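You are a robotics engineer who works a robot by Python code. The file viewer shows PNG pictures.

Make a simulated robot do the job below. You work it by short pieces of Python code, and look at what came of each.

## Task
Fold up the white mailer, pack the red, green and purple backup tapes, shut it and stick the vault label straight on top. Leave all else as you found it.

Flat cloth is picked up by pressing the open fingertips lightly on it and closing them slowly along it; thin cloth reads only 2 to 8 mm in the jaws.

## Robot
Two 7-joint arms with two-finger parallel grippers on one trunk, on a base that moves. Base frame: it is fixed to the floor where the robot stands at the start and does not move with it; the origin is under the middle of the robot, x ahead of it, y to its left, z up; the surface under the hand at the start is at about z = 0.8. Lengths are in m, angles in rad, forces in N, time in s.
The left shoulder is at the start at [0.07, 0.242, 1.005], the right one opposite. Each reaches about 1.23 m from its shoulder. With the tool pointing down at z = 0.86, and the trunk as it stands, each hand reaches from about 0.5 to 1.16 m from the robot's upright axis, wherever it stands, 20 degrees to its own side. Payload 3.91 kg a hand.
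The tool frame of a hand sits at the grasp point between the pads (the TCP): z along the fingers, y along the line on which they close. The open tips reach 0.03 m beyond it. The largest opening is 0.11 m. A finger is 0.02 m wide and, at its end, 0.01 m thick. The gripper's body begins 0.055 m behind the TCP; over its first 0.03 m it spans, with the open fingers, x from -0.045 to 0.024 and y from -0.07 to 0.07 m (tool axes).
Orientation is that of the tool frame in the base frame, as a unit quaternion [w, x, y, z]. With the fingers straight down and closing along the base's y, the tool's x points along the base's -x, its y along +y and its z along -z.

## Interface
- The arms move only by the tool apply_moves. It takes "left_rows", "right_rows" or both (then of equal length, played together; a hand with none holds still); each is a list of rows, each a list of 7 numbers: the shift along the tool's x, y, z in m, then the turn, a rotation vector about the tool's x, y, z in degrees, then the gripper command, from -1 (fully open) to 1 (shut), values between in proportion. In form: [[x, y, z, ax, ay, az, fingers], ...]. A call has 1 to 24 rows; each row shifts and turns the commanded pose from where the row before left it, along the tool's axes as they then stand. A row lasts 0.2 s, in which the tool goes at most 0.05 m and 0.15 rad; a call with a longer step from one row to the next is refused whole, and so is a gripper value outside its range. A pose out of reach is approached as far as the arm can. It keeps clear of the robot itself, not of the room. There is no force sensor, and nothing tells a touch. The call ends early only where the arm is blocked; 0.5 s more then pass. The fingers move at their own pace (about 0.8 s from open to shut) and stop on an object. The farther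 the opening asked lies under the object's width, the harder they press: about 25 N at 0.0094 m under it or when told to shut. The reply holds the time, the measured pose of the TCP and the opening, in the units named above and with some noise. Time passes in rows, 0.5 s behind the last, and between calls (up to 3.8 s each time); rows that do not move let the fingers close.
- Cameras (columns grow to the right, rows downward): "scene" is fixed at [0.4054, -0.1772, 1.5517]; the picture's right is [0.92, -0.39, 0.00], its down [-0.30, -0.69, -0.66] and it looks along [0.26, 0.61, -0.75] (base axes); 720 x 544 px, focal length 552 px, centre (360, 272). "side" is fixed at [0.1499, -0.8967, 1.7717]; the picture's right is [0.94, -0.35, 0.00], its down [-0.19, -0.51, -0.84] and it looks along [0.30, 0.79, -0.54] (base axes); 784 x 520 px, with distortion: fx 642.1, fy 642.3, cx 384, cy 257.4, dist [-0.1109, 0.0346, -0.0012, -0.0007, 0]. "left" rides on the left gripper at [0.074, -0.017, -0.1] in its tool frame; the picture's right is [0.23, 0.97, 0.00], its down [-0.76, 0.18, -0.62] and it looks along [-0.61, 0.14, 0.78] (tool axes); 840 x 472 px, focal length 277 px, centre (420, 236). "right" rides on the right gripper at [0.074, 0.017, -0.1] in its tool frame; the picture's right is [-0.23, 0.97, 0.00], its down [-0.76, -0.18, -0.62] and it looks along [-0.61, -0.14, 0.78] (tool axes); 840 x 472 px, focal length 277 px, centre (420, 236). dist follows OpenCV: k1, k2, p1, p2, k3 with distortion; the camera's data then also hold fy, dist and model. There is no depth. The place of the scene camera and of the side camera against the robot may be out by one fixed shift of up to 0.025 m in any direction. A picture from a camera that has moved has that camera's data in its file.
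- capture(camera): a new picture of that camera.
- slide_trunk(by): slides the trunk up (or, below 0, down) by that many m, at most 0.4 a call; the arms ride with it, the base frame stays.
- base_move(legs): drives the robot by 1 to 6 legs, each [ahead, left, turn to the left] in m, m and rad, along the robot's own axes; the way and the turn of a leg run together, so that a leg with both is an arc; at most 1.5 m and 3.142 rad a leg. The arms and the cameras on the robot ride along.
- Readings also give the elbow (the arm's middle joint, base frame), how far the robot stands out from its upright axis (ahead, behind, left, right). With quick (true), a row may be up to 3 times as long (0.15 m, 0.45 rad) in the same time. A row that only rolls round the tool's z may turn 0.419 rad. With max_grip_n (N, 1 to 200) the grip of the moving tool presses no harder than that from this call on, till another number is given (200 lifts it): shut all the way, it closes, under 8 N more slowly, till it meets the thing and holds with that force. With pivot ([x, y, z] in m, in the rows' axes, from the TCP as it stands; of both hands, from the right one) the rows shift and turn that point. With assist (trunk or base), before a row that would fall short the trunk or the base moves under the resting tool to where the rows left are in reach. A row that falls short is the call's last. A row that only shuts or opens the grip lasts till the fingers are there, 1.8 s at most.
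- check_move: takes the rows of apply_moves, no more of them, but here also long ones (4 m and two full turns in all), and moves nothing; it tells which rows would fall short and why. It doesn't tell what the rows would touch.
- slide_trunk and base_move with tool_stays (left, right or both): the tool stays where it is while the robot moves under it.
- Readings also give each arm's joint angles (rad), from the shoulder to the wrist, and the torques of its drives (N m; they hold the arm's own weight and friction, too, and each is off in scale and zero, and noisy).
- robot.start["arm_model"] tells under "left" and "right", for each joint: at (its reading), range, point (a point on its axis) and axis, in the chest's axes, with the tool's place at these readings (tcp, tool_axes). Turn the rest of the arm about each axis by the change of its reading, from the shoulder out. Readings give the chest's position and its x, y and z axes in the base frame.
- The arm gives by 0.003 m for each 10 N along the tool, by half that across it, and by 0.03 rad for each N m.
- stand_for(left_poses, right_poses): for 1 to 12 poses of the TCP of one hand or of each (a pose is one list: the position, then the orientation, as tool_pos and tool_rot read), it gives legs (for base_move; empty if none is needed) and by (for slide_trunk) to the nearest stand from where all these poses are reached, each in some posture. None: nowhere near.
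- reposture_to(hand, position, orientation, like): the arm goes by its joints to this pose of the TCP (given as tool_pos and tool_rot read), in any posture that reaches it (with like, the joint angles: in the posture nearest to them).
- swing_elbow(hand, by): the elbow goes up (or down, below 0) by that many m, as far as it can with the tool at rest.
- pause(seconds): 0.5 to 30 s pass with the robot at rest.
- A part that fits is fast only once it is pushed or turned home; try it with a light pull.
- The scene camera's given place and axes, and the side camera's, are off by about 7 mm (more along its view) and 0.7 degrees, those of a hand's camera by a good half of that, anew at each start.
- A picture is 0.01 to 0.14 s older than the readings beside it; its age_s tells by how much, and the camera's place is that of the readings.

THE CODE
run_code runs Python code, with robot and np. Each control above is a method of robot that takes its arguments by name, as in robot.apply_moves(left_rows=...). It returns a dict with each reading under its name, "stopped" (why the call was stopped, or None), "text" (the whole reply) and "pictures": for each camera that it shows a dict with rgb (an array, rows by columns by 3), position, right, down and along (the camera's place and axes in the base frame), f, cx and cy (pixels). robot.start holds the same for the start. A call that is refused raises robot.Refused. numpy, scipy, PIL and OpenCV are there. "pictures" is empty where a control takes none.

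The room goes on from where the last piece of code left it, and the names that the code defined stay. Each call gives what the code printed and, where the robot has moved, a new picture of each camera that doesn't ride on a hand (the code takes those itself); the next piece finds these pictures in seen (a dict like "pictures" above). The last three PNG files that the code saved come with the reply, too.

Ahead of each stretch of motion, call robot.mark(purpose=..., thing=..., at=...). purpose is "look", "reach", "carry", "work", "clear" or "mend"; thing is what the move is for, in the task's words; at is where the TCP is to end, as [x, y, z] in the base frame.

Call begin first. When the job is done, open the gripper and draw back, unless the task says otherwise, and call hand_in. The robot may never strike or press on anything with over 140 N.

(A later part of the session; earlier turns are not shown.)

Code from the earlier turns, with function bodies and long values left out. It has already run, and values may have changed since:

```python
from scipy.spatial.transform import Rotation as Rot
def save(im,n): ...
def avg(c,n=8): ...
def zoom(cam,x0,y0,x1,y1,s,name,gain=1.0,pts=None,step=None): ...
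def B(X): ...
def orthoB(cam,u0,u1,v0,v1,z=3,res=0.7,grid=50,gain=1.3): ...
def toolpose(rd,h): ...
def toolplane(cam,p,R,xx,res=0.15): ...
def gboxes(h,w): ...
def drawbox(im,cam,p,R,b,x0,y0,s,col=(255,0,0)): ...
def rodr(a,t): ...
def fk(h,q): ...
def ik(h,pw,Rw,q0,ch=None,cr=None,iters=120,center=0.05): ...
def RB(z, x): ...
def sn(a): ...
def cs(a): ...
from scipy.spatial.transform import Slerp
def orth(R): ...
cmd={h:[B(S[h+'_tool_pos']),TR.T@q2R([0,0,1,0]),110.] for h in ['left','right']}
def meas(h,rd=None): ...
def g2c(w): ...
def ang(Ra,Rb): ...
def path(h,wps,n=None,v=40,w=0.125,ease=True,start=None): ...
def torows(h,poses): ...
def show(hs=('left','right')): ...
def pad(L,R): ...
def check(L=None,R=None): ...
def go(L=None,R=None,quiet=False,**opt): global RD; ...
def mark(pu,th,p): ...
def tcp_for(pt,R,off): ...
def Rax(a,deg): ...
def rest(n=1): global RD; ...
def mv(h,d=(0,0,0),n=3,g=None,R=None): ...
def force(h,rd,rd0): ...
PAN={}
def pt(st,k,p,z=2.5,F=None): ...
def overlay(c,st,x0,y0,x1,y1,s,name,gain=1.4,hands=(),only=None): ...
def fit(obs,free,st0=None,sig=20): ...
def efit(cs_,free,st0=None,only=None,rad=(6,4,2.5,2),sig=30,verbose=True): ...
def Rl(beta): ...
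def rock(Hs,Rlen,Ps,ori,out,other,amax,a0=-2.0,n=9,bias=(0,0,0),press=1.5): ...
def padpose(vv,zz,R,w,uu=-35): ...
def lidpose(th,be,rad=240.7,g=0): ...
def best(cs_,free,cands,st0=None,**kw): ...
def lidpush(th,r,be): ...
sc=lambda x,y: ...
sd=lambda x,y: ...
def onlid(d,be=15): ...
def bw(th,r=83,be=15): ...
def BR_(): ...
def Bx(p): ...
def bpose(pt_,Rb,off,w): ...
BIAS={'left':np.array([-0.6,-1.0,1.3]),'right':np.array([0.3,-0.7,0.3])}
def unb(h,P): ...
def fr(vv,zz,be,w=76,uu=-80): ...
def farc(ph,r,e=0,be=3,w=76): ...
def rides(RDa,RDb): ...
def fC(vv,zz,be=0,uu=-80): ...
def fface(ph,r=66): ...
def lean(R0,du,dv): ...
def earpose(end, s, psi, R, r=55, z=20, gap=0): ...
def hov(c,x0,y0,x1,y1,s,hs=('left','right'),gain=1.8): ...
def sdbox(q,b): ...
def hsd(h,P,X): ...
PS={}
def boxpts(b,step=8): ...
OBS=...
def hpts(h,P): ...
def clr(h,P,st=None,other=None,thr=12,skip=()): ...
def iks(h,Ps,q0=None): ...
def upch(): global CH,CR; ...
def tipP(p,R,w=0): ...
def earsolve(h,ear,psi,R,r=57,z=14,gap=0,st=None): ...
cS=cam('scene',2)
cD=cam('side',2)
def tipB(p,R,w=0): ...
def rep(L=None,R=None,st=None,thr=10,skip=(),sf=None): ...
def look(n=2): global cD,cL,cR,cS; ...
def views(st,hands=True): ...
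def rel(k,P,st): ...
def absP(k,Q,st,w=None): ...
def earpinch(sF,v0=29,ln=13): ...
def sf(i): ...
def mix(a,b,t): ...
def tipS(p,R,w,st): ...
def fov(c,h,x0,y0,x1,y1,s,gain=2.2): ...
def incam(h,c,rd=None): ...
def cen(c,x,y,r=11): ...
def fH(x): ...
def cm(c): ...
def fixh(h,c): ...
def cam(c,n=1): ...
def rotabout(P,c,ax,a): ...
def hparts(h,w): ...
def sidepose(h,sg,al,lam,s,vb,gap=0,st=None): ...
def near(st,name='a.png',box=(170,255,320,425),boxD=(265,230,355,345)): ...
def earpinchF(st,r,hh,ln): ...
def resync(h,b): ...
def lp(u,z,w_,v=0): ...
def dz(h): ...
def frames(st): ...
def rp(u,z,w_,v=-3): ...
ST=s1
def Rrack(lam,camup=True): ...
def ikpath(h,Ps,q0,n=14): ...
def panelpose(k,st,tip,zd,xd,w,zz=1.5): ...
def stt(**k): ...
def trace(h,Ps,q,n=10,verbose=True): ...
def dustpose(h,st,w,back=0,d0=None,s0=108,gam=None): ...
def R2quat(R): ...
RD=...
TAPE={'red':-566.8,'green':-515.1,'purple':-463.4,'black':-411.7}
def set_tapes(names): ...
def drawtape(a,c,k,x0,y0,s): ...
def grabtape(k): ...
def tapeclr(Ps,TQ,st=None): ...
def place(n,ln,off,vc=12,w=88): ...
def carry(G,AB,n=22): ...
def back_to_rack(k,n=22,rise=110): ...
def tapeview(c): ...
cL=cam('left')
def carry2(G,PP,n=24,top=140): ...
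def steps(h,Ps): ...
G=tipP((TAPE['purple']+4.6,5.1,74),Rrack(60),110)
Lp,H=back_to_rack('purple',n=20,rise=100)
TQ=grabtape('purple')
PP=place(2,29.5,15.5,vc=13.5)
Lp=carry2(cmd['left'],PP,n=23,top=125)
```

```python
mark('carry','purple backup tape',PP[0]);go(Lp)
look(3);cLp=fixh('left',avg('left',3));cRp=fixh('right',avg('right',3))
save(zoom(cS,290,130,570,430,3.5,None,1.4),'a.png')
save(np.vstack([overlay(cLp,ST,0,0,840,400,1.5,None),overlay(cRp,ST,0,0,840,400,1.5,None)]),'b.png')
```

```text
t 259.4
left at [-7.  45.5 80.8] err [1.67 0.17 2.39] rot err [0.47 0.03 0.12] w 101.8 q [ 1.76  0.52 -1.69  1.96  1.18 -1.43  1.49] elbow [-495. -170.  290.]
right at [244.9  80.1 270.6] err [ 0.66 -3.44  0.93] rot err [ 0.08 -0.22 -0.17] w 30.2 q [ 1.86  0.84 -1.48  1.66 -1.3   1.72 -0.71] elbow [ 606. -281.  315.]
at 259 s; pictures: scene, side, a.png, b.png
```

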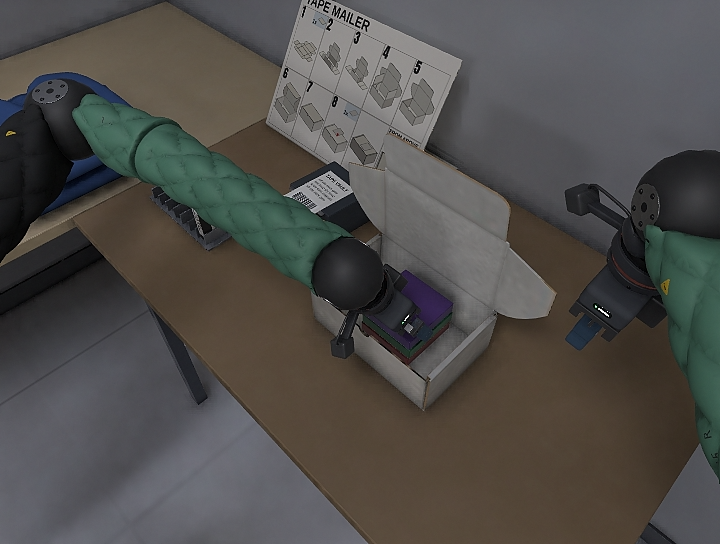

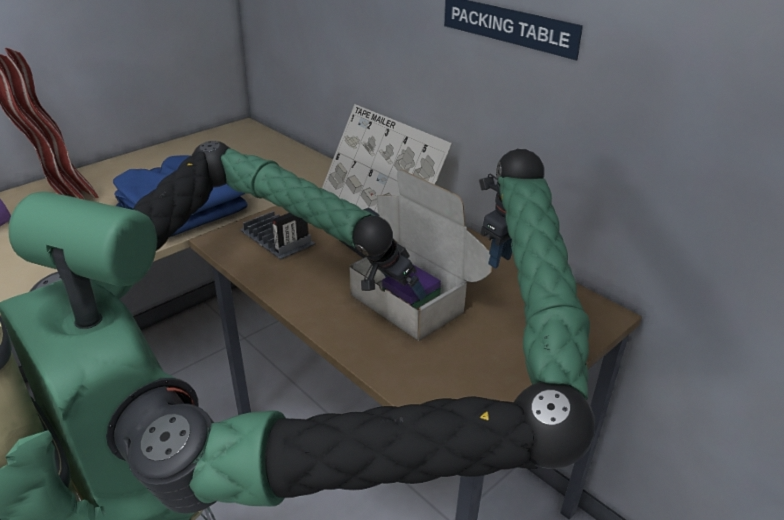

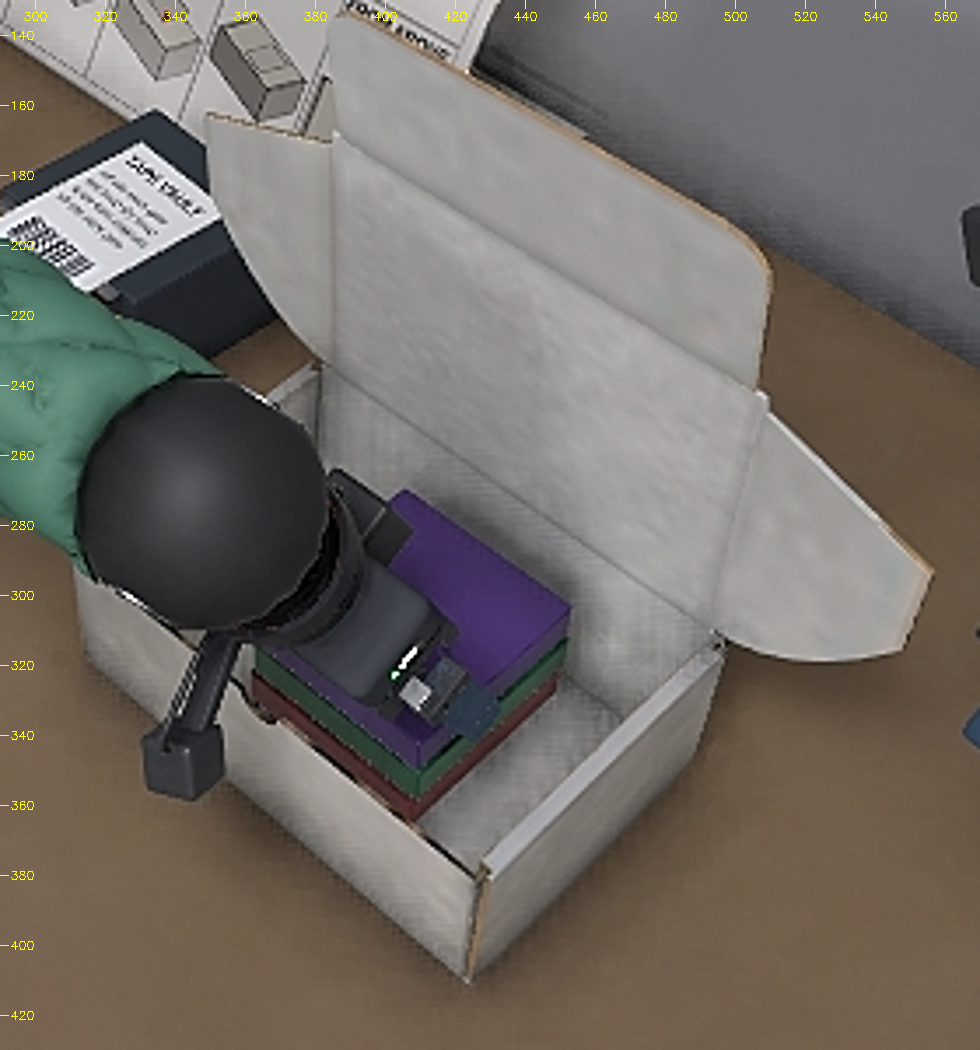

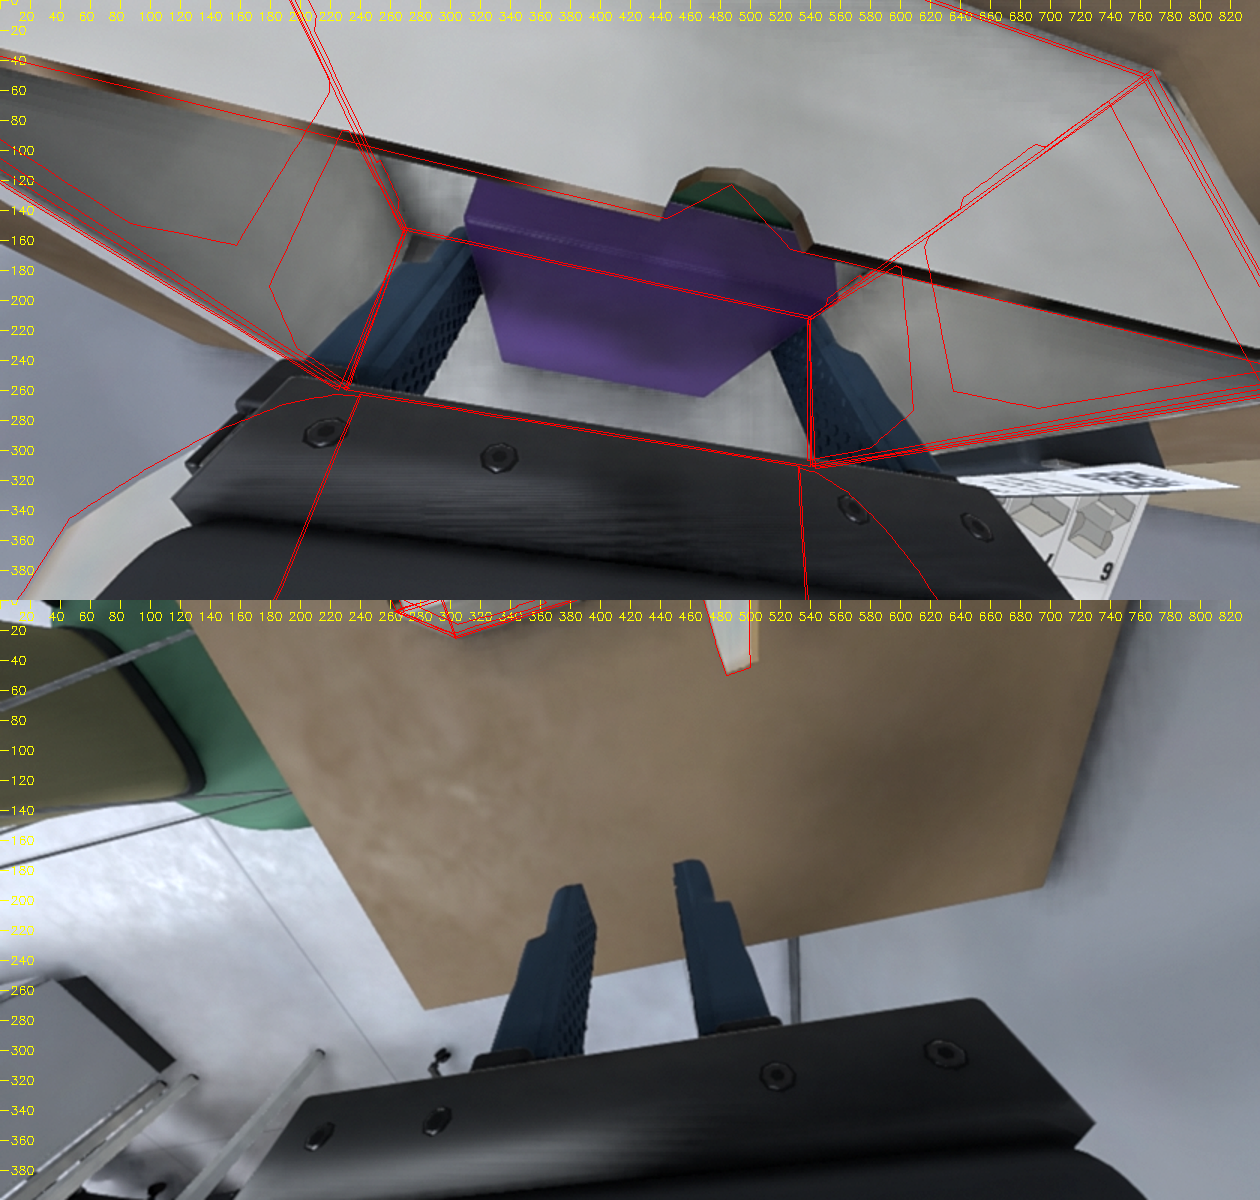

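```python
def dustpose(h,st,w,back=0,d0=36,s0=108,gam=None):
    sg=1 if h=='right' else -1;k='dR' if sg>0 else 'dL'
    gam=gam if gam is not None else (14 if sg>0 else 22)
    zd=np.array([-sg*sn(gam),-cs(gam),0]);tip=np.array([sg*(111+d0),168+s0,0])-back*zd
    xd=np.array([sg*cs(gam),-sn(gam),0])*(-1 if sg>0 else 1)
    return panelpose(k,st,tip,zd,xd,w)
def forkpose(st,w,out=0,e=42,cam=1,zz=1.5): return panelpose('tuck',st,(106.5-22+out,317+e),(-1,0,0),(0,cam,0),w,zz)
def vgrip(st,a=38,e=38,gA=0,gB=0,u0=-25,up=0,extra=0):
    F=frames(st);A=pt(st,'lid',(u0,317-a),z=-gA,F=F);Bq=pt(st,'tuck',(u0,317+e),z=-gB,F=F)
    y=A-Bq;w=np.linalg.norm(y);y/=w;x=-F['floor'][0][:,0];R=np.stack([x,y,np.cross(x,y)],1)
    m=(A+Bq)/2-y*extra/2
    return [m-(30+up)*R[:,2],R,w+extra]
OBS['stack']=boxpts((ST['x']-51,ST['x']+51,ST['y']-38,ST['y']+67,3,68),6)
def S(th,psi=9,f=100,back=89,**k): return stt(back=back,lid=180-back-th,tuck=psi,dR=f,dL=f,**k)
seq=[stt(dR=0,dL=0),stt(dR=50,dL=50),stt(dR=100,dL=100),S(60),S(32,f=98)]
for s in seq: print(clr('right',dustpose('right',s,4),s,other=dustpose('left',s,4),skip=('dR',),thr=16),clr('left',dustpose('left',s,4),s,skip=('dL',),thr=16))
print('right');q_=trace('right',[dustpose('right',s,0) for s in seq],np.array(RD['right_joint angles']))
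for cm_ in (1,-1):
    print('fork cam',cm_);trace('right',[dustpose('right',seq[-1],0)]+[forkpose(S(th,psi,90),0,cam=cm_) for th,psi in ((42,9),(45,50),(45,90))],q_,n=20)
print('left');q_=trace('left',[cmd['left']]+[dustpose('left',s,0) for s in seq]+[vgrip(S(45,88,90)),vgrip(S(33,112,90)),vgrip(S(22,108,90))],np.array(RD['left_joint angles']),n=16)
for th,psi in ((42,9),(45,50),(45,90),(45,96)):
    s=S(th,psi,90);print(th,psi,clr('right',forkpose(s,3),s,other=vgrip(S(45,88,90)),skip=('tuck',),thr=16))
for th,psi in ((45,88),(33,112),(22,108)):
    s=S(th,psi,90);P_=vgrip(s);print(th,psi,round(P_[2]),P_[1][:,2].round(2),clr('left',P_,s,thr=16),pt(s,'tuck',(0,398.5),z=0).round(0)-[0,ST['y'],0])
```

```text
[] []
[] []
['tuck/body 14.4'] ['tuck/sbox 14.2']
['tuck/body 13.2'] ['tuck/sbox 13.2']
['tuck/body 15.9', 'oR/tip+ 14.6', 'sR/tip+ 14.2', 'iR/tip+ 14.4'] ['tuck/sbox 13.9', 'oL/tip+ 14.2', 'sL/tip+ 14.0', 'iL/tip+ 14.2']
right
   [140. 140. 200.] [ 1.85  0.68 -1.59  1.52 -1.24  1.52 -0.72] e 0.0000 m 0.48 [ 539. -220.  322.]
   [127. 113. 198.] [ 1.96  0.71 -1.71  1.7  -1.38  1.39  0.28] e 0.0000 m 0.62 [ 554. -244.  359.]
   [ 98. 105. 198.] [ 2.03  0.61 -1.8   1.73 -1.47  1.46  1.26] e 0.0000 m 0.55 [ 510. -229.  399.]
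   [ 98.  56. 168.] [ 2.01  0.73 -1.82  2.1  -2.04  1.35  1.63] e 0.0000 m 0.41 [ 561. -256.  373.]
   [ 99.  31. 119.] [ 1.87  0.76 -1.93  2.31 -2.78  1.46  1.93] e 0.0000 m 0.08 [ 574. -245.  311.]
fork cam 1
   [ 99.  31. 119.] [ 1.87  0.75 -1.94  2.31 -2.78  1.46  1.93] e 0.0000 m 0.08 [ 573. -245.  313.]
   [ 78.  -5. 215.] [ 2.07  0.94 -2.18  1.95 -2.62 -0.74  0.16] e 0.0000 m 0.24 [ 648. -337.  344.]
   [ 78.  -6. 194.] [ 2.05  0.94 -2.21  1.95 -2.6  -0.74 -0.56] e 0.0000 m 0.26 [ 646. -333.  341.]
   [ 78.   6. 168.] [ 2.01  0.92 -2.21  1.92 -2.6  -0.76 -1.29] e 0.0000 m 0.26 [ 640. -320.  330.]
fork cam -1
   [ 99.  31. 119.] [ 1.87  0.75 -1.94  2.31 -2.78  1.46  1.93] e 0.0000 m 0.08 [ 573. -245.  313.]
   [ 78.  -5. 215.] [ 1.24  0.99 -1.13  1.95 -0.38  0.7   0.92] e 0.0000 m 0.57 [ 660. -334.  111.]
   [ 78.  -6. 194.] [ 1.09  0.95 -0.97  1.95 -0.52  0.74  0.34] e 0.0000 m 0.56 [ 649. -337.   61.]
   [ 78.   6. 168.] [ 0.94  0.87 -0.8   1.92 -0.67  0.81 -0.28] e 0.0000 m 0.60 [ 624. -335.    4.]
left
   [-9. 60. 52.] [ 1.76  0.52 -1.71  1.94  1.19 -1.4   1.48] e 0.0000 m 0.57 [-493. -166.  291.]
   [-154.  139.  200.] [ 1.77  0.71 -1.48  1.54  1.93 -1.46 -0.71] e 0.0000 m 0.54 [-579. -219.  291.]
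   [-141.  111.  198.] [ 1.86  0.76 -1.59  1.78  1.65 -1.32  0.35] e 0.0000 m 0.69 [-601. -244.  324.]
   [-112.  103.  198.] [ 1.97  0.62 -1.72  1.8   1.49 -1.48  1.36] e 0.0000 m 0.53 [-541. -219.  379.]
   [-112.   55.  168.] [ 1.94  0.7  -1.78  2.15  0.92 -1.43  1.72] e 0.0000 m 0.37 [-580. -237.  354.]
   [-113.   30.  119.] [ 1.71  0.73 -1.82  2.31  0.15 -1.6   1.89] e 0.0000 m 0.20 [-590. -221.  253.]
   [-32.  35. 172.] [ 1.99  0.49 -1.77  1.69  1.95 -1.54 -0.4 ] e 0.0000 m 0.47 [-477. -190.  398.]
   [-32.  27. 145.] [ 2.    0.55 -1.79  1.95  1.52 -1.37 -0.16] e 0.0000 m 0.56 [-507. -206.  397.]
   [-32.  18. 122.] [ 1.95  0.57 -1.78  2.05  1.29 -1.37 -0.03] e 0.0000 m 0.46 [-517. -202.  373.]
42 9 []
45 50 []
45 90 ['dR/fin- 1.8']
45 96 ['dR/fin- 1.0']
45 88 57 [ 0.   -0.02 -1.  ] ['lid/tip+ 0.3', 'tuck/tip- -0.0'] [ -6.  -86.5 143. ]
33 112 45 [-0.    0.39 -0.92] ['lid/tip+ 0.3', 'tuck/tip- 0.0'] [ -6.  -62.5  93. ]
22 108 47 [-0.    0.53 -0.85] ['front/tip- 14.9', 'lid/tip+ 0.3', 'tuck/tip- 0.0'] [ -6.  -66.5  67. ]
at 259 s; pictures: none, as the robot has not moved
```

```python
ST['dR']=0;ST['dL']=0
P0_=cmd['left'];HL=dustpose('left',ST,30,back=44);HR=dustpose('right',ST,30,back=44)
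S_=Slerp([0,1],Rot.from_matrix([P0_[1],HL[1]]))
o=[P0_[0],P0_[1],110]
Lp=[o]+path('left',[(P0_[0]+[0,-10,70],S_(0.0).as_matrix(),110),(np.array([-75,30,225.]),S_(0.35).as_matrix(),75),(HL[0]+[-12,-42,10],S_(0.8).as_matrix(),40),HL],n=19,start=o,w=0.135)
Rp=[cmd['right']]*13+path('right',[(HR[0]+[40,-8,8],None,30),HR],n=7)
print(*steps('left',Lp),sep='\n');rep(Lp,Rp,thr=25);check(Lp,Rp)
```

```text
[ 0. 19. 32. 24. 19. 19. 20. 20. 19. 19. 23. 26. 26. 24. 20. 14. 12. 14. 16.  8.]
[0.    0.    0.    0.018 0.101 0.101 0.101 0.101 0.101 0.101 0.101 0.101 0.101 0.101 0.101 0.101 0.101 0.101 0.101 0.045]
0 L [-9. 60. 52.] w110 ['stack/tip- 2.0'] | R [240.  85. 240.] w30 []
1 L [-9. 57. 71.] w110 ['stack/tip- 2.1'] | R [240.  85. 240.] w30 []
2 L [ -9.  53. 102.] w110 [] | R [240.  85. 240.] w30 []
3 L [ -9.  50. 126.] w109 [] | R [240.  85. 240.] w30 []
4 L [-12.  48. 144.] w102 [] | R [240.  85. 240.] w30 []
5 L [-22.  46. 159.] w96 [] | R [240.  85. 240.] w30 []
6 L [-35.  45. 173.] w90 [] | R [240.  85. 240.] w30 []
7 L [-50.  44. 185.] w83 [] | R [240.  85. 240.] w30 []
8 L [-65.  43. 196.] w77 [] | R [240.  85. 240.] w30 []
9 L [-79.  43. 206.] w71 [] | R [240.  85. 240.] w30 []
10 L [-99.  47. 216.] w66 [] | R [240.  85. 240.] w30 []
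11 L [-120.   54.  226.] w62 [] | R [240.  85. 240.] w30 []
12 L [-142.   63.  235.] w57 [] | R [240.  85. 240.] w30 []
13 L [-161.   73.  243.] w52 [] | R [234.  94. 243.] w30 []
14 L [-175.   84.  248.] w47 [] | R [223. 110. 247.] w30 []
15 L [-183.   95.  251.] w42 [] | R [209. 121. 249.] w30 []
16 L [-183.  105.  250.] w38 [] | R [195. 129. 250.] w30 []
17 L [-180.  117.  248.] w35 [] | R [178. 134. 249.] w30 []
18 L [-175.  130.  243.] w31 [] | R [159. 138. 245.] w30 []
19 L [-171.  137.  240.] w30 [] | R [150. 138. 242.] w30 []
every row is in reach
at 259 s; pictures: scene, side
```

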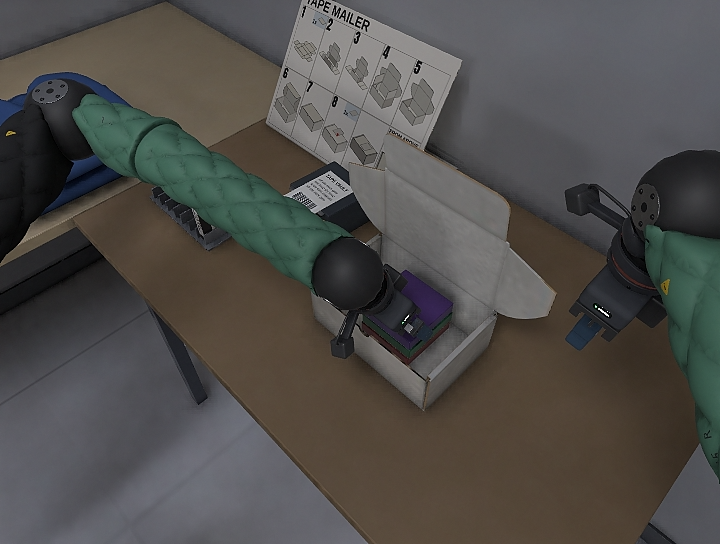

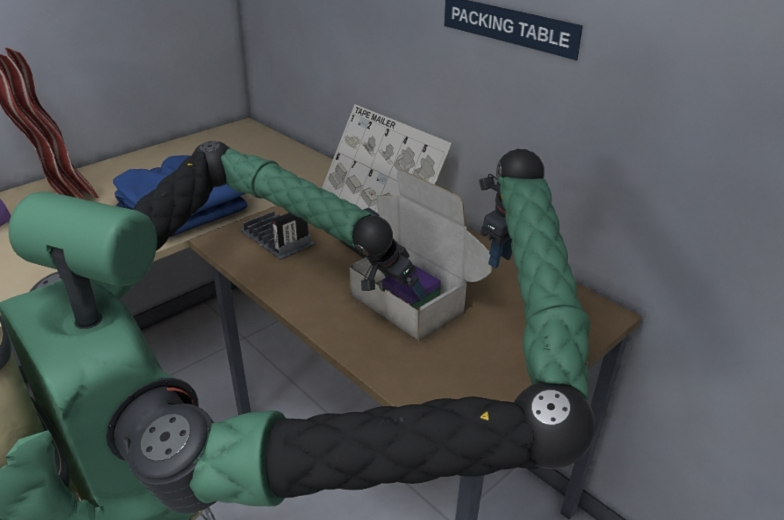

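```python
mark('reach','white mailer',HL[0]);go(Lp,Rp)
look(3);cL=fixh('left',avg('left',3));cR=fixh('right',avg('right',3))
s2=efit([cS,cD],['x','y','yaw','lid','tuck','dR','dL'],only=('front','back','lid','tuck','dR','dL','oR','oL'))
save(np.vstack([overlay(cL,ST,160,0,680,300,2.6,None,hands=('left',)),overlay(cR,ST,160,0,680,300,2.6,None,hands=('right',))]),'b.png')
```

```text
t 265.1
left at [-181.8  134.6  267.2] err [ 0.09 -0.49 -1.02] rot err [-0.22  0.16  0.  ] w 30.3 q [ 1.78  0.71 -1.4   1.53  1.92 -1.56 -0.69] elbow [-587. -224.  295.]
right at [156.1 134.3 273.2] err [-1.64 -2.4   1.79] rot err [-0.05 -0.3  -0.2 ] w 30.2 q [ 1.82  0.69 -1.44  1.52 -1.28  1.65 -0.69] elbow [ 539. -221.  315.]
{'x': -10.8, 'y': 61.5, 'yaw': 0.4, 'lid': 6.5, 'tuck': 7.7, 'dR': -1.1, 'dL': 1.0} [219, 252] med 0.5
at 265 s; pictures: scene, side, b.png
```

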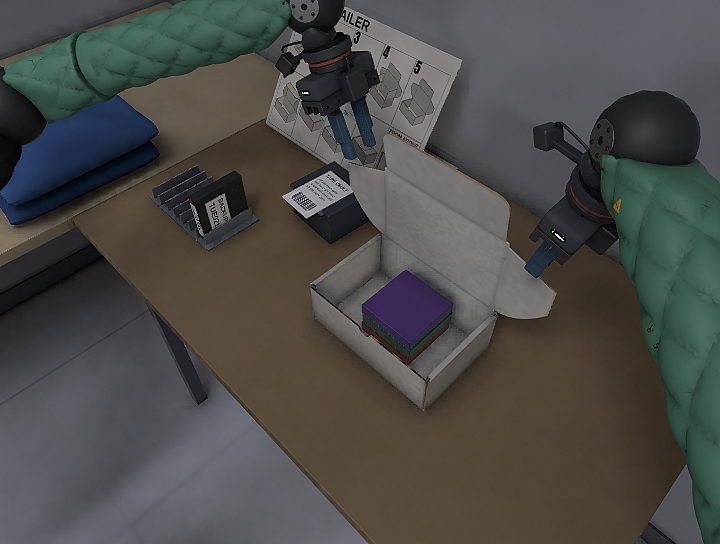

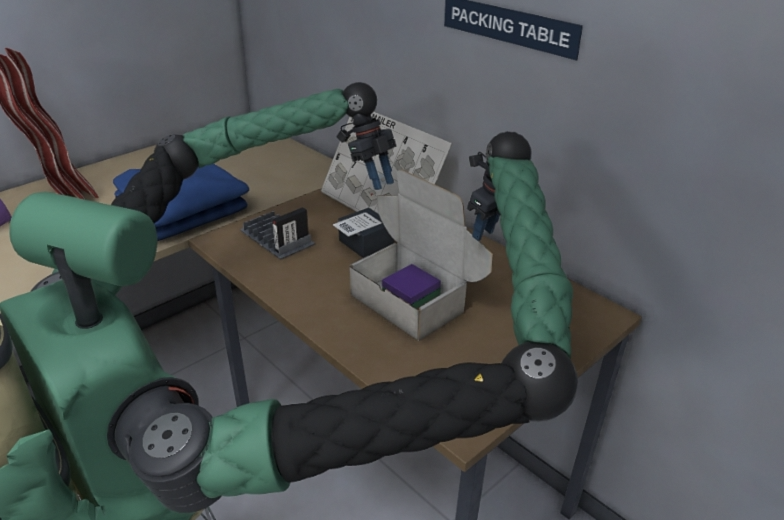

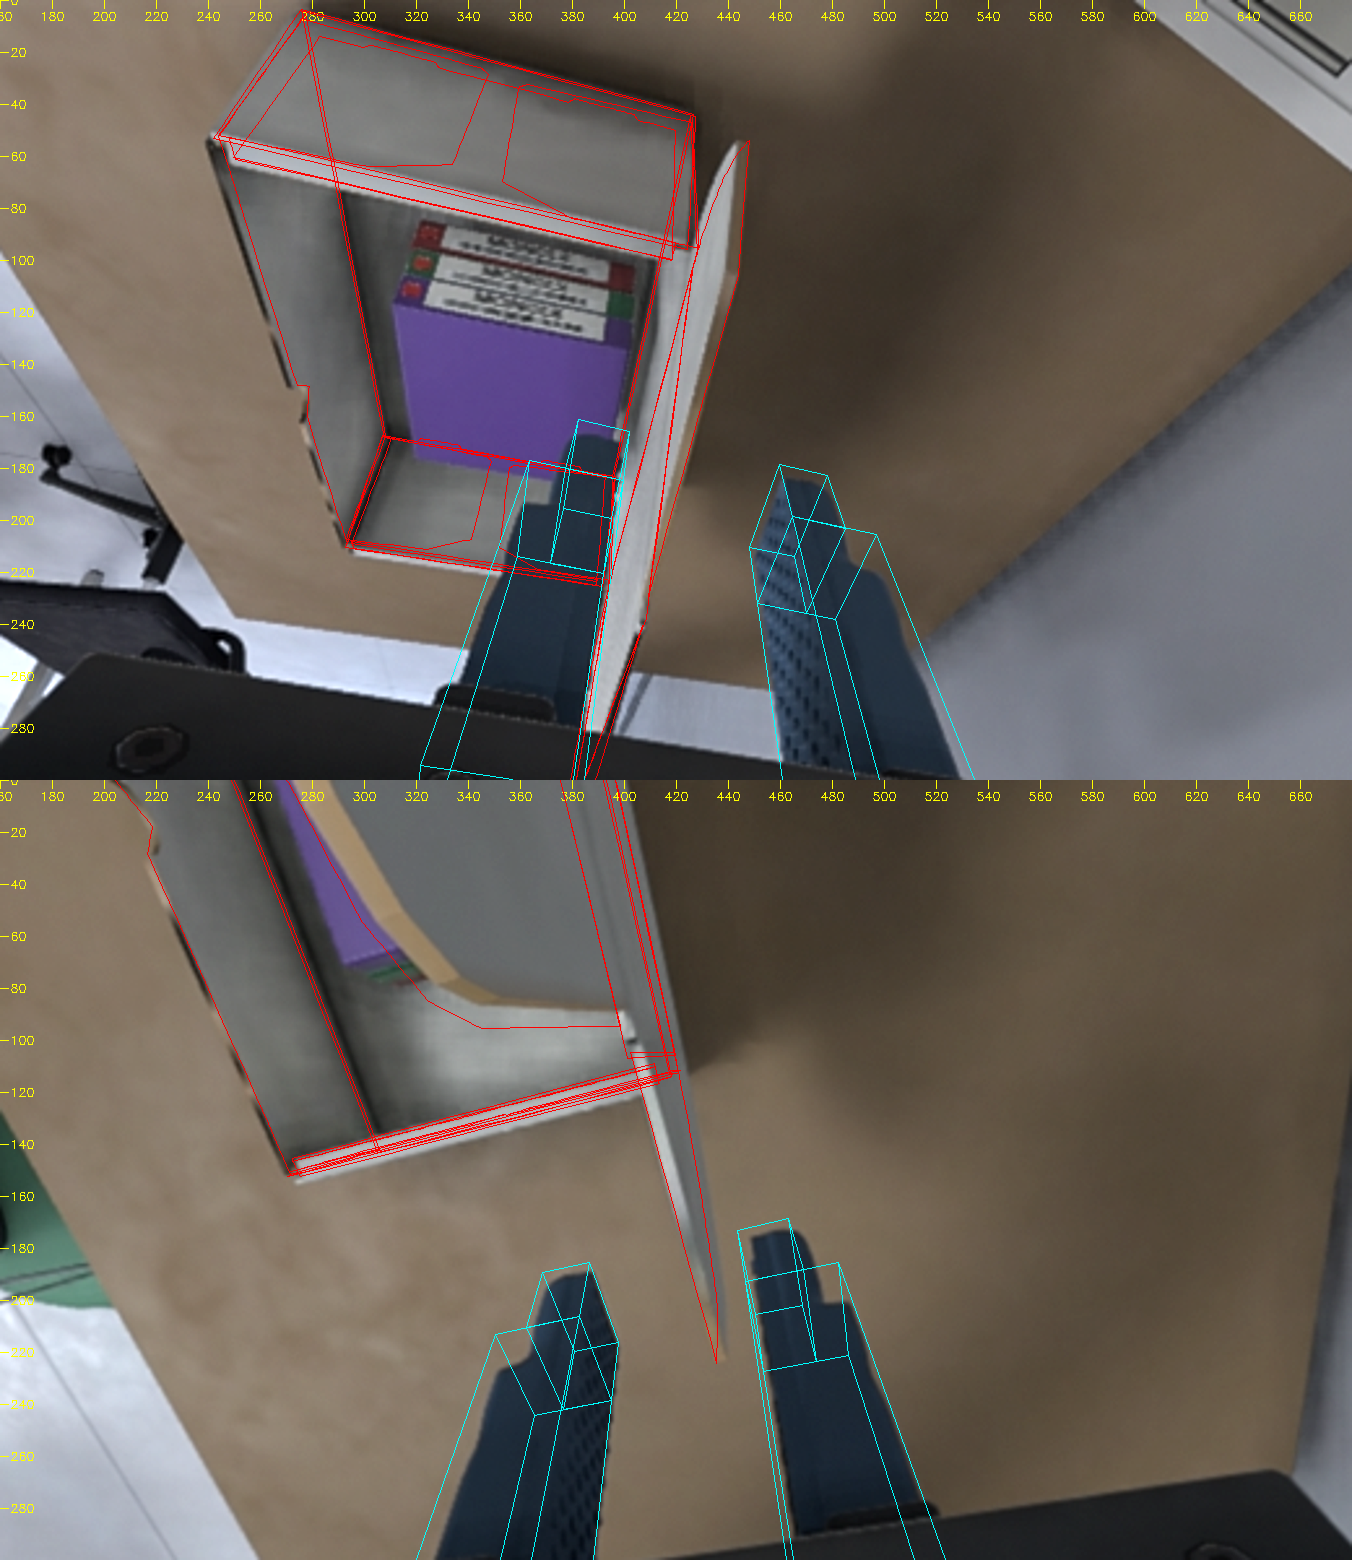

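```python
def camavg(h,n=6):
    cs_=[cam(h) for i in range(n)];c=dict(cs_[0])
    c['rgb']=np.mean([k['rgb'].astype(float) for k in cs_],0).round().astype(np.uint8)
    c['position']=np.mean([k['position'] for k in cs_],0)
    M=orth(np.mean([np.stack([k['right'],k['down'],k['along']],1) for k in cs_],0))
    c['right'],c['down'],c['along']=M.T
    c['tool']=(np.mean([k['tool'][0] for k in cs_],0),orth(np.mean([k['tool'][1] for k in cs_],0)))
    return c
cL=camavg('left');cR=camavg('right')
for h,c in (('left',cL),('right',cR)): print(h,(c['tool'][0]-cmd[h][0]).round(2),np.degrees(Rot.from_matrix(c['tool'][1]@cmd[h][1].T).as_rotvec()).round(2),B(c['position']).round(1))
sx=stt(x=-5.3)
a=overlay(cR,sx,380,70,460,230,7,None,gain=1.6,only=('lid','dR','tuck','sR'));a0=zoom(cR,380,70,460,230,7,None,1.6)
b=overlay(cL,sx,380,40,460,280,4.667,None,gain=1.3,only=('lid','dL','tuck','sL'));b0=zoom(cL,380,40,460,280,4.667,None,1.3)
save(np.hstack([a0,a,b0[:1120],b[:1120]]),'b.png')
```

```text
left [ 1.18 -0.54 -0.39] [-0.2   0.17  0.26] [-283.2  111.4  333.6]
right [-0.73 -1.39  0.6 ] [ 0.08 -0.18 -0.48] [107.7 147.  387.8]
at 265 s; pictures: b.png
```

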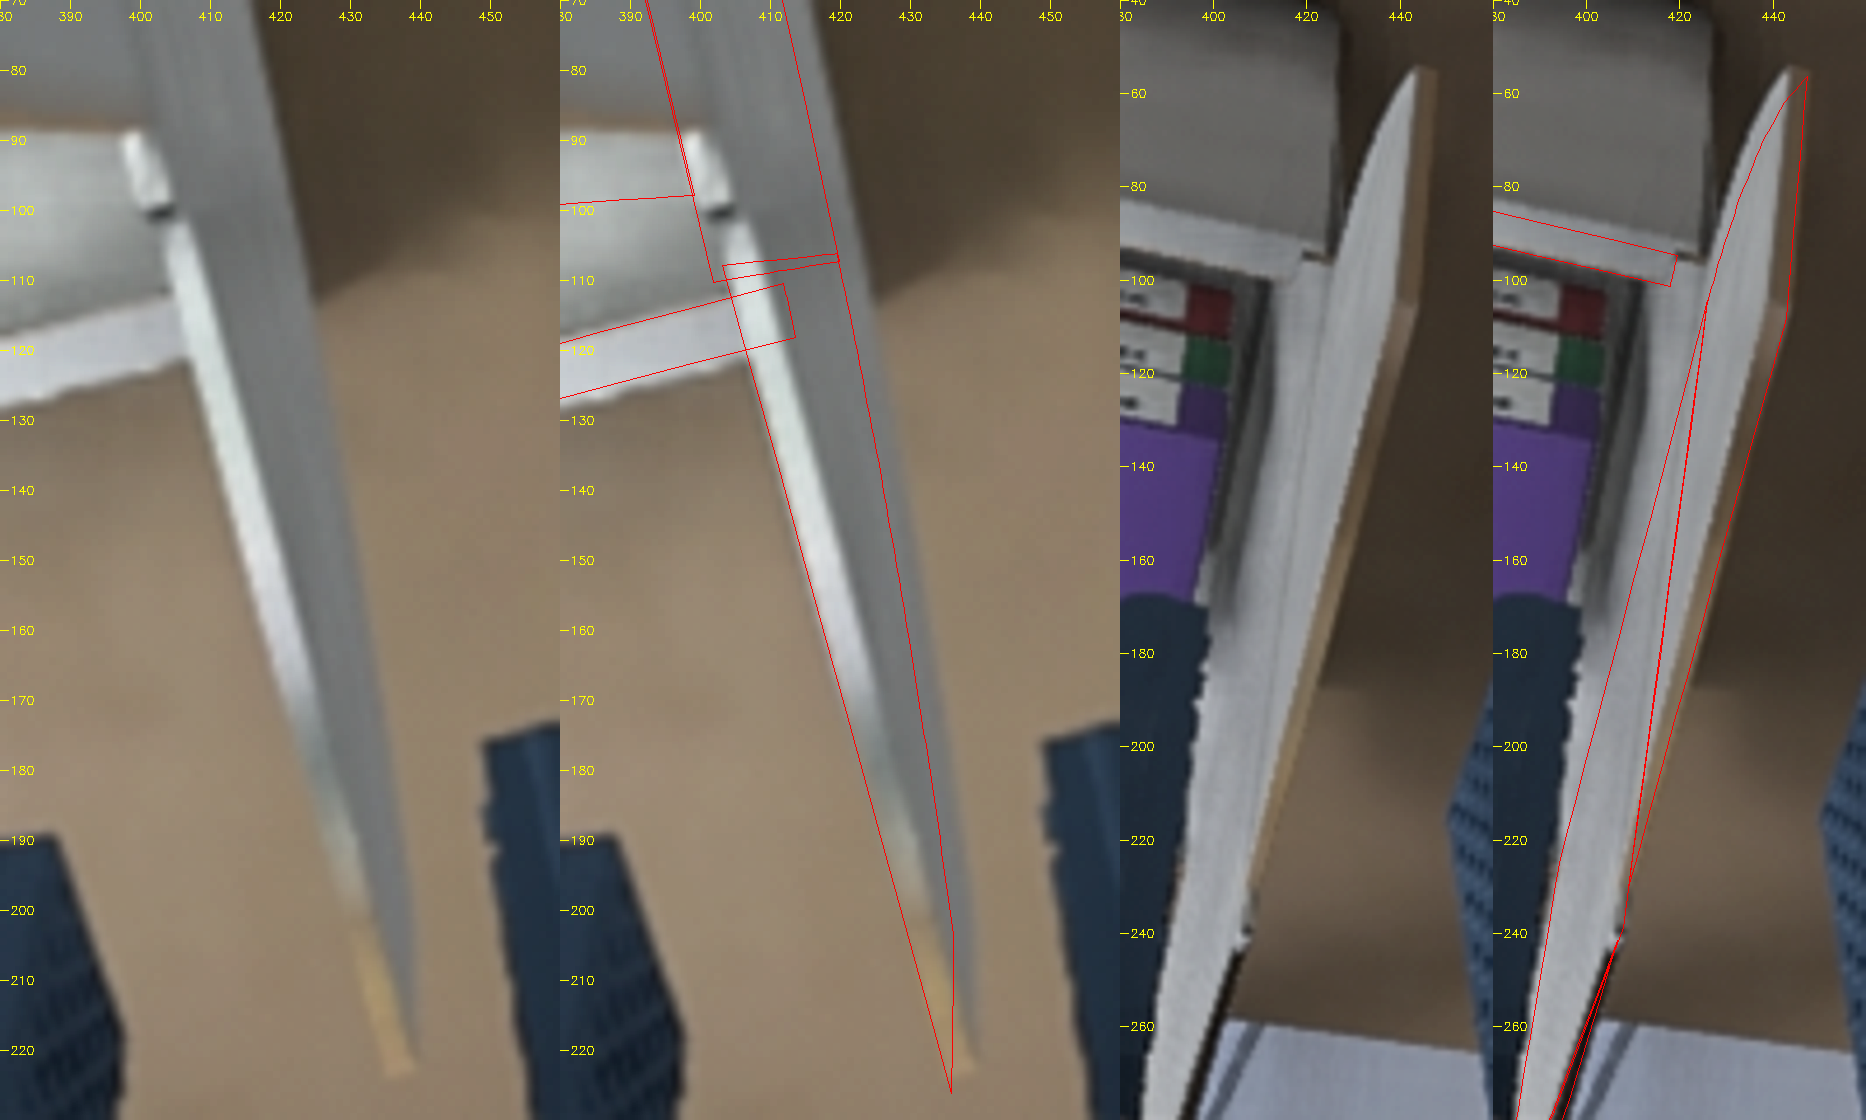

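```python
def setpan(k,hp=None,poly=None):
    e=list(PAN[k])
    if hp is not None: e[1]=hp
    if poly is not None: e[3]=poly
    PAN[k]=tuple(e)
dp=[[109.5,169],[122,170],[140,178],[160,194],[176,212],[190,232],[190,282],[109.5,310]]
setpan('dR',(109.5,0),dp);setpan('dL',(-109.5,0),[[-a_,b_] for a_,b_ in dp])
setpan('lid',None,[[-109,168],[109,168],[109,317.5],[-109,317.5]])
setpan('tuck',None,[[-104,317],[104,317],[104,376],[102,386],[96,393],[84,398.5],[-84,398.5],[-96,393],[-102,386],[-104,376]])
for k in ('dR','dL'): PS[k]=PS[k]-np.sign(PS[k][:,:1])*np.array([[1.5,0]])
ST.update(x=-6.7,y=61.5,yaw=0.8,dR=0,dL=0)
BIAS['left']=np.array([0.8,-0.5,-0.2]);BIAS['right']=np.array([-0.7,-1.0,0.6])
def dp_(h,s,w,**k): return unb(h,dustpose(h,s,w,d0=34.5,**k))
PL=dp_('left',ST,22);PR=dp_('right',ST,22)
Lp=path('left',[PL],n=3);Rp=path('right',[PR],n=3)
Lp+=[[PL[0],PL[1],0]];Rp+=[[PR[0],PR[1],0]]
mark('reach','white mailer',PL[0]);go(Lp,Rp)
look(2)
save(np.vstack([overlay(cL,ST,160,0,680,300,2.2,None),overlay(cR,ST,160,0,680,300,2.2,None)]),'b.png')
for h in ('left','right'): print(h,np.round(RD[h+'_joint torques'],1))
```

```text
t 266.8
left at [-166.2  136.1  227. ] err [-0.91 -0.19 -0.67] rot err [-0.32  0.32  0.14] w 2.1 q [ 1.74  0.71 -1.42  1.56  1.89 -1.5  -0.67] elbow [-582. -220.  281.]
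right at [144.1 140.  229. ] err [-1.54 -1.03  0.83] rot err [-0.21 -0.35 -0.  ] w 2.0 q [ 1.78  0.68 -1.46  1.54 -1.3   1.6  -0.7 ] elbow [ 542. -217.  295.]
left [46.  -0.7 19.9 -1.   0.2  0.6 -0.1]
right [47.5 -0.  14.2 -1.1  0.4 -0.3 -0.1]
at 267 s; pictures: scene, side, b.png
```

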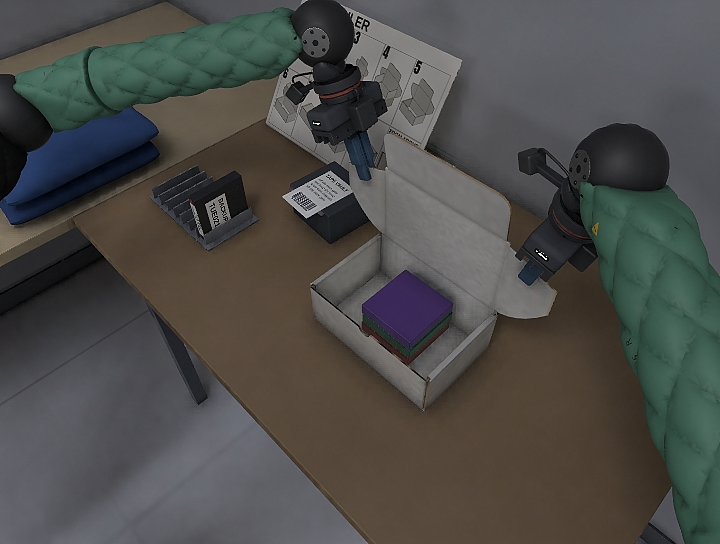

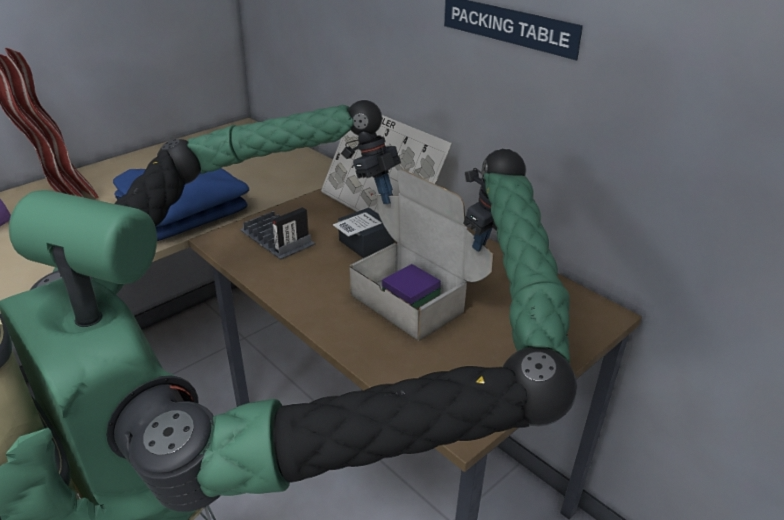

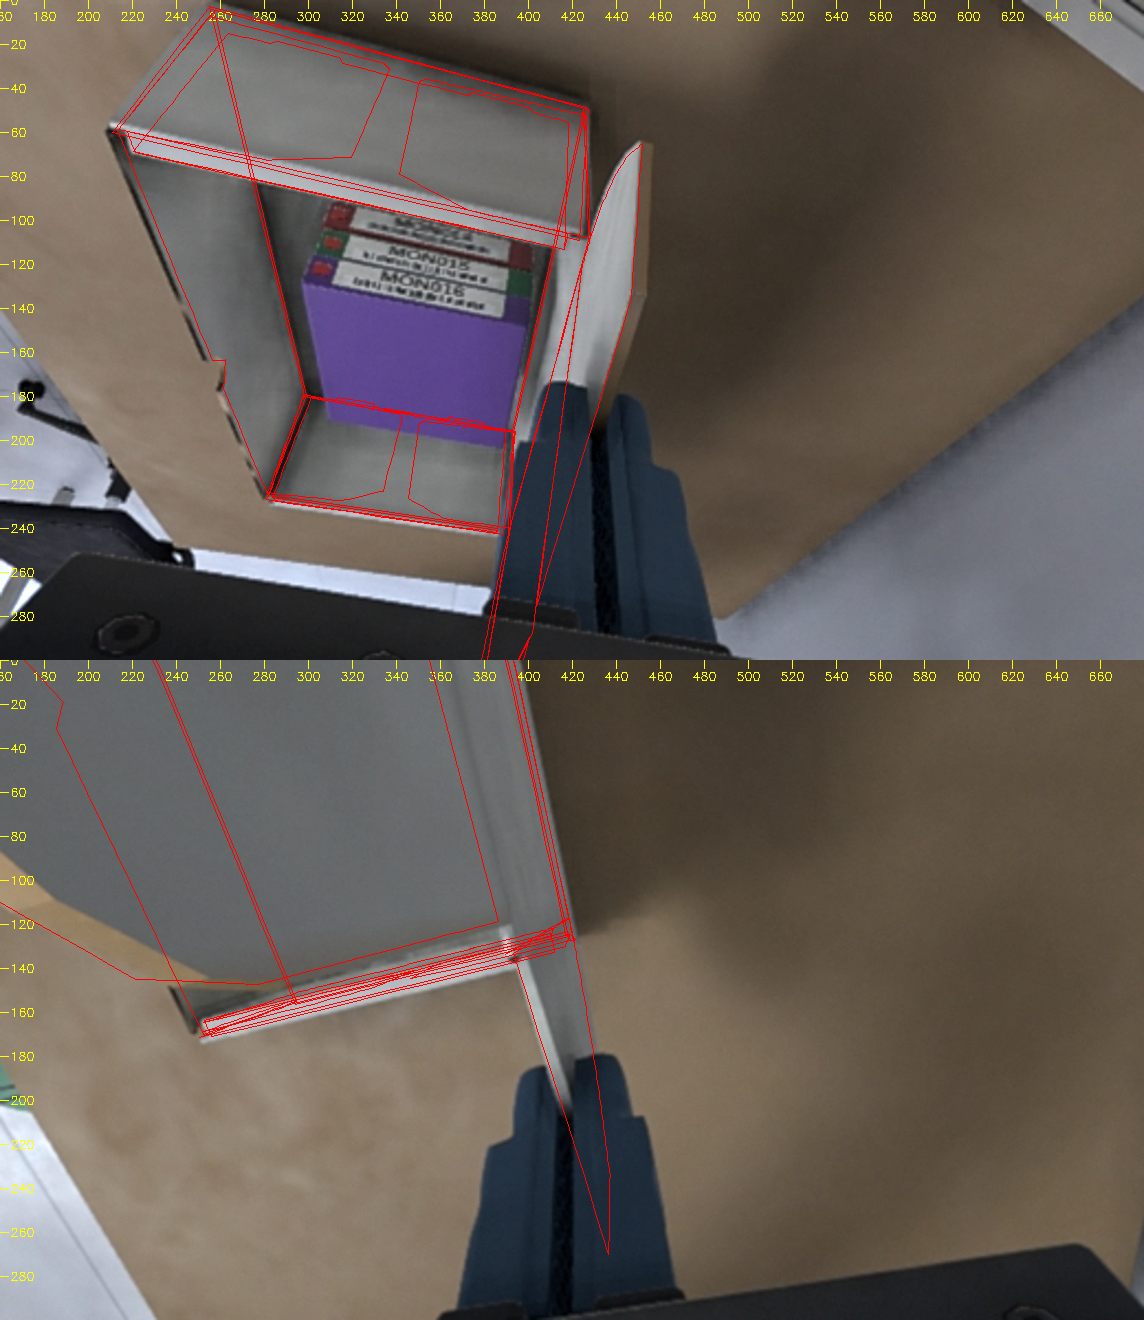

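```python
def ease(n,a=0.55,b=0.45):
    sp=np.ones(n);sp[0]=a;sp[-1]=b;return np.cumsum(sp)/sp.sum()
ss=[stt(dR=100*t,dL=100*t,lid=ST['lid']-1.0*t) for t in ease(14)]
Lp=[dp_('left',s,0) for s in ss];Rp=[dp_('right',s,0) for s in ss]
rep(Lp,Rp,sf=lambda i:ss[i],skip=('dL','dR'),thr=12)
mark('work','white mailer',Lp[-1][0]);go(Lp,Rp)
ST.update(dR=100,dL=100,lid=ss[-1]['lid'])
look(2)
a=overlay(cS,ST,280,60,600,420,2.6,None);b=overlay(cD,ST,320,100,540,348,3.78,None)
save(np.hstack([a[:935],b[:935]]),'a.png')
save(np.vstack([overlay(cL,ST,60,0,780,320,1.8,None),overlay(cR,ST,60,0,780,320,1.8,None)]),'b.png')
for h in ('left','right'): print(h,np.round(RD[h+'_joint torques'],1))
```

```text
0 L [-154.  135.  200.] w0 [] | R [138. 140. 199.] w0 []
1 L [-153.  131.  200.] w0 [] | R [138. 135. 199.] w0 []
2 L [-152.  126.  199.] w0 [] | R [136. 131. 199.] w0 []
3 L [-150.  122.  199.] w0 [] | R [135. 126. 198.] w0 []
4 L [-147.  118.  199.] w0 [] | R [132. 122. 198.] w0 []
5 L [-144.  114.  199.] w0 [] | R [129. 119. 198.] w0 []
6 L [-141.  111.  199.] w0 [] | R [126. 115. 198.] w0 []
7 L [-137.  109.  199.] w0 [] | R [122. 113. 198.] w0 []
8 L [-132.  107.  199.] w0 [] | R [118. 111. 198.] w0 []
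9 L [-128.  105.  199.] w0 [] | R [113. 109. 198.] w0 []
10 L [-123.  104.  199.] w0 [] | R [108. 108. 198.] w0 []
11 L [-118.  104.  199.] w0 [] | R [104. 108. 198.] w0 []
12 L [-114.  104.  199.] w0 [] | R [ 99. 108. 198.] w0 []
13 L [-111.  105.  199.] w0 [] | R [ 97. 108. 198.] w0 []
t 270.1
left at [-109.1   93.1  225.4] err [ 0.13  0.18 -0.89] rot err [-0.09  0.24 -0.21] w 2.1 q [ 1.92  0.62 -1.62  1.8   1.46 -1.56  1.36] elbow [-544. -215.  356.]
right at [ 94.3  98.8 228.7] err [-1.12 -1.37  1.79] rot err [ 0.13 -0.27 -0.16] w 2.0 q [ 1.92  0.63 -1.63  1.73 -1.54  1.58  1.26] elbow [ 512. -218.  356.]
left [41.7 -0.6 19.3 -4.1 -0.3  0.3 -0.2]
right [44.2  0.1 13.5 -4.  -0.2 -0.2 -0.1]
at 270 s; pictures: scene, side, a.png, b.png
```

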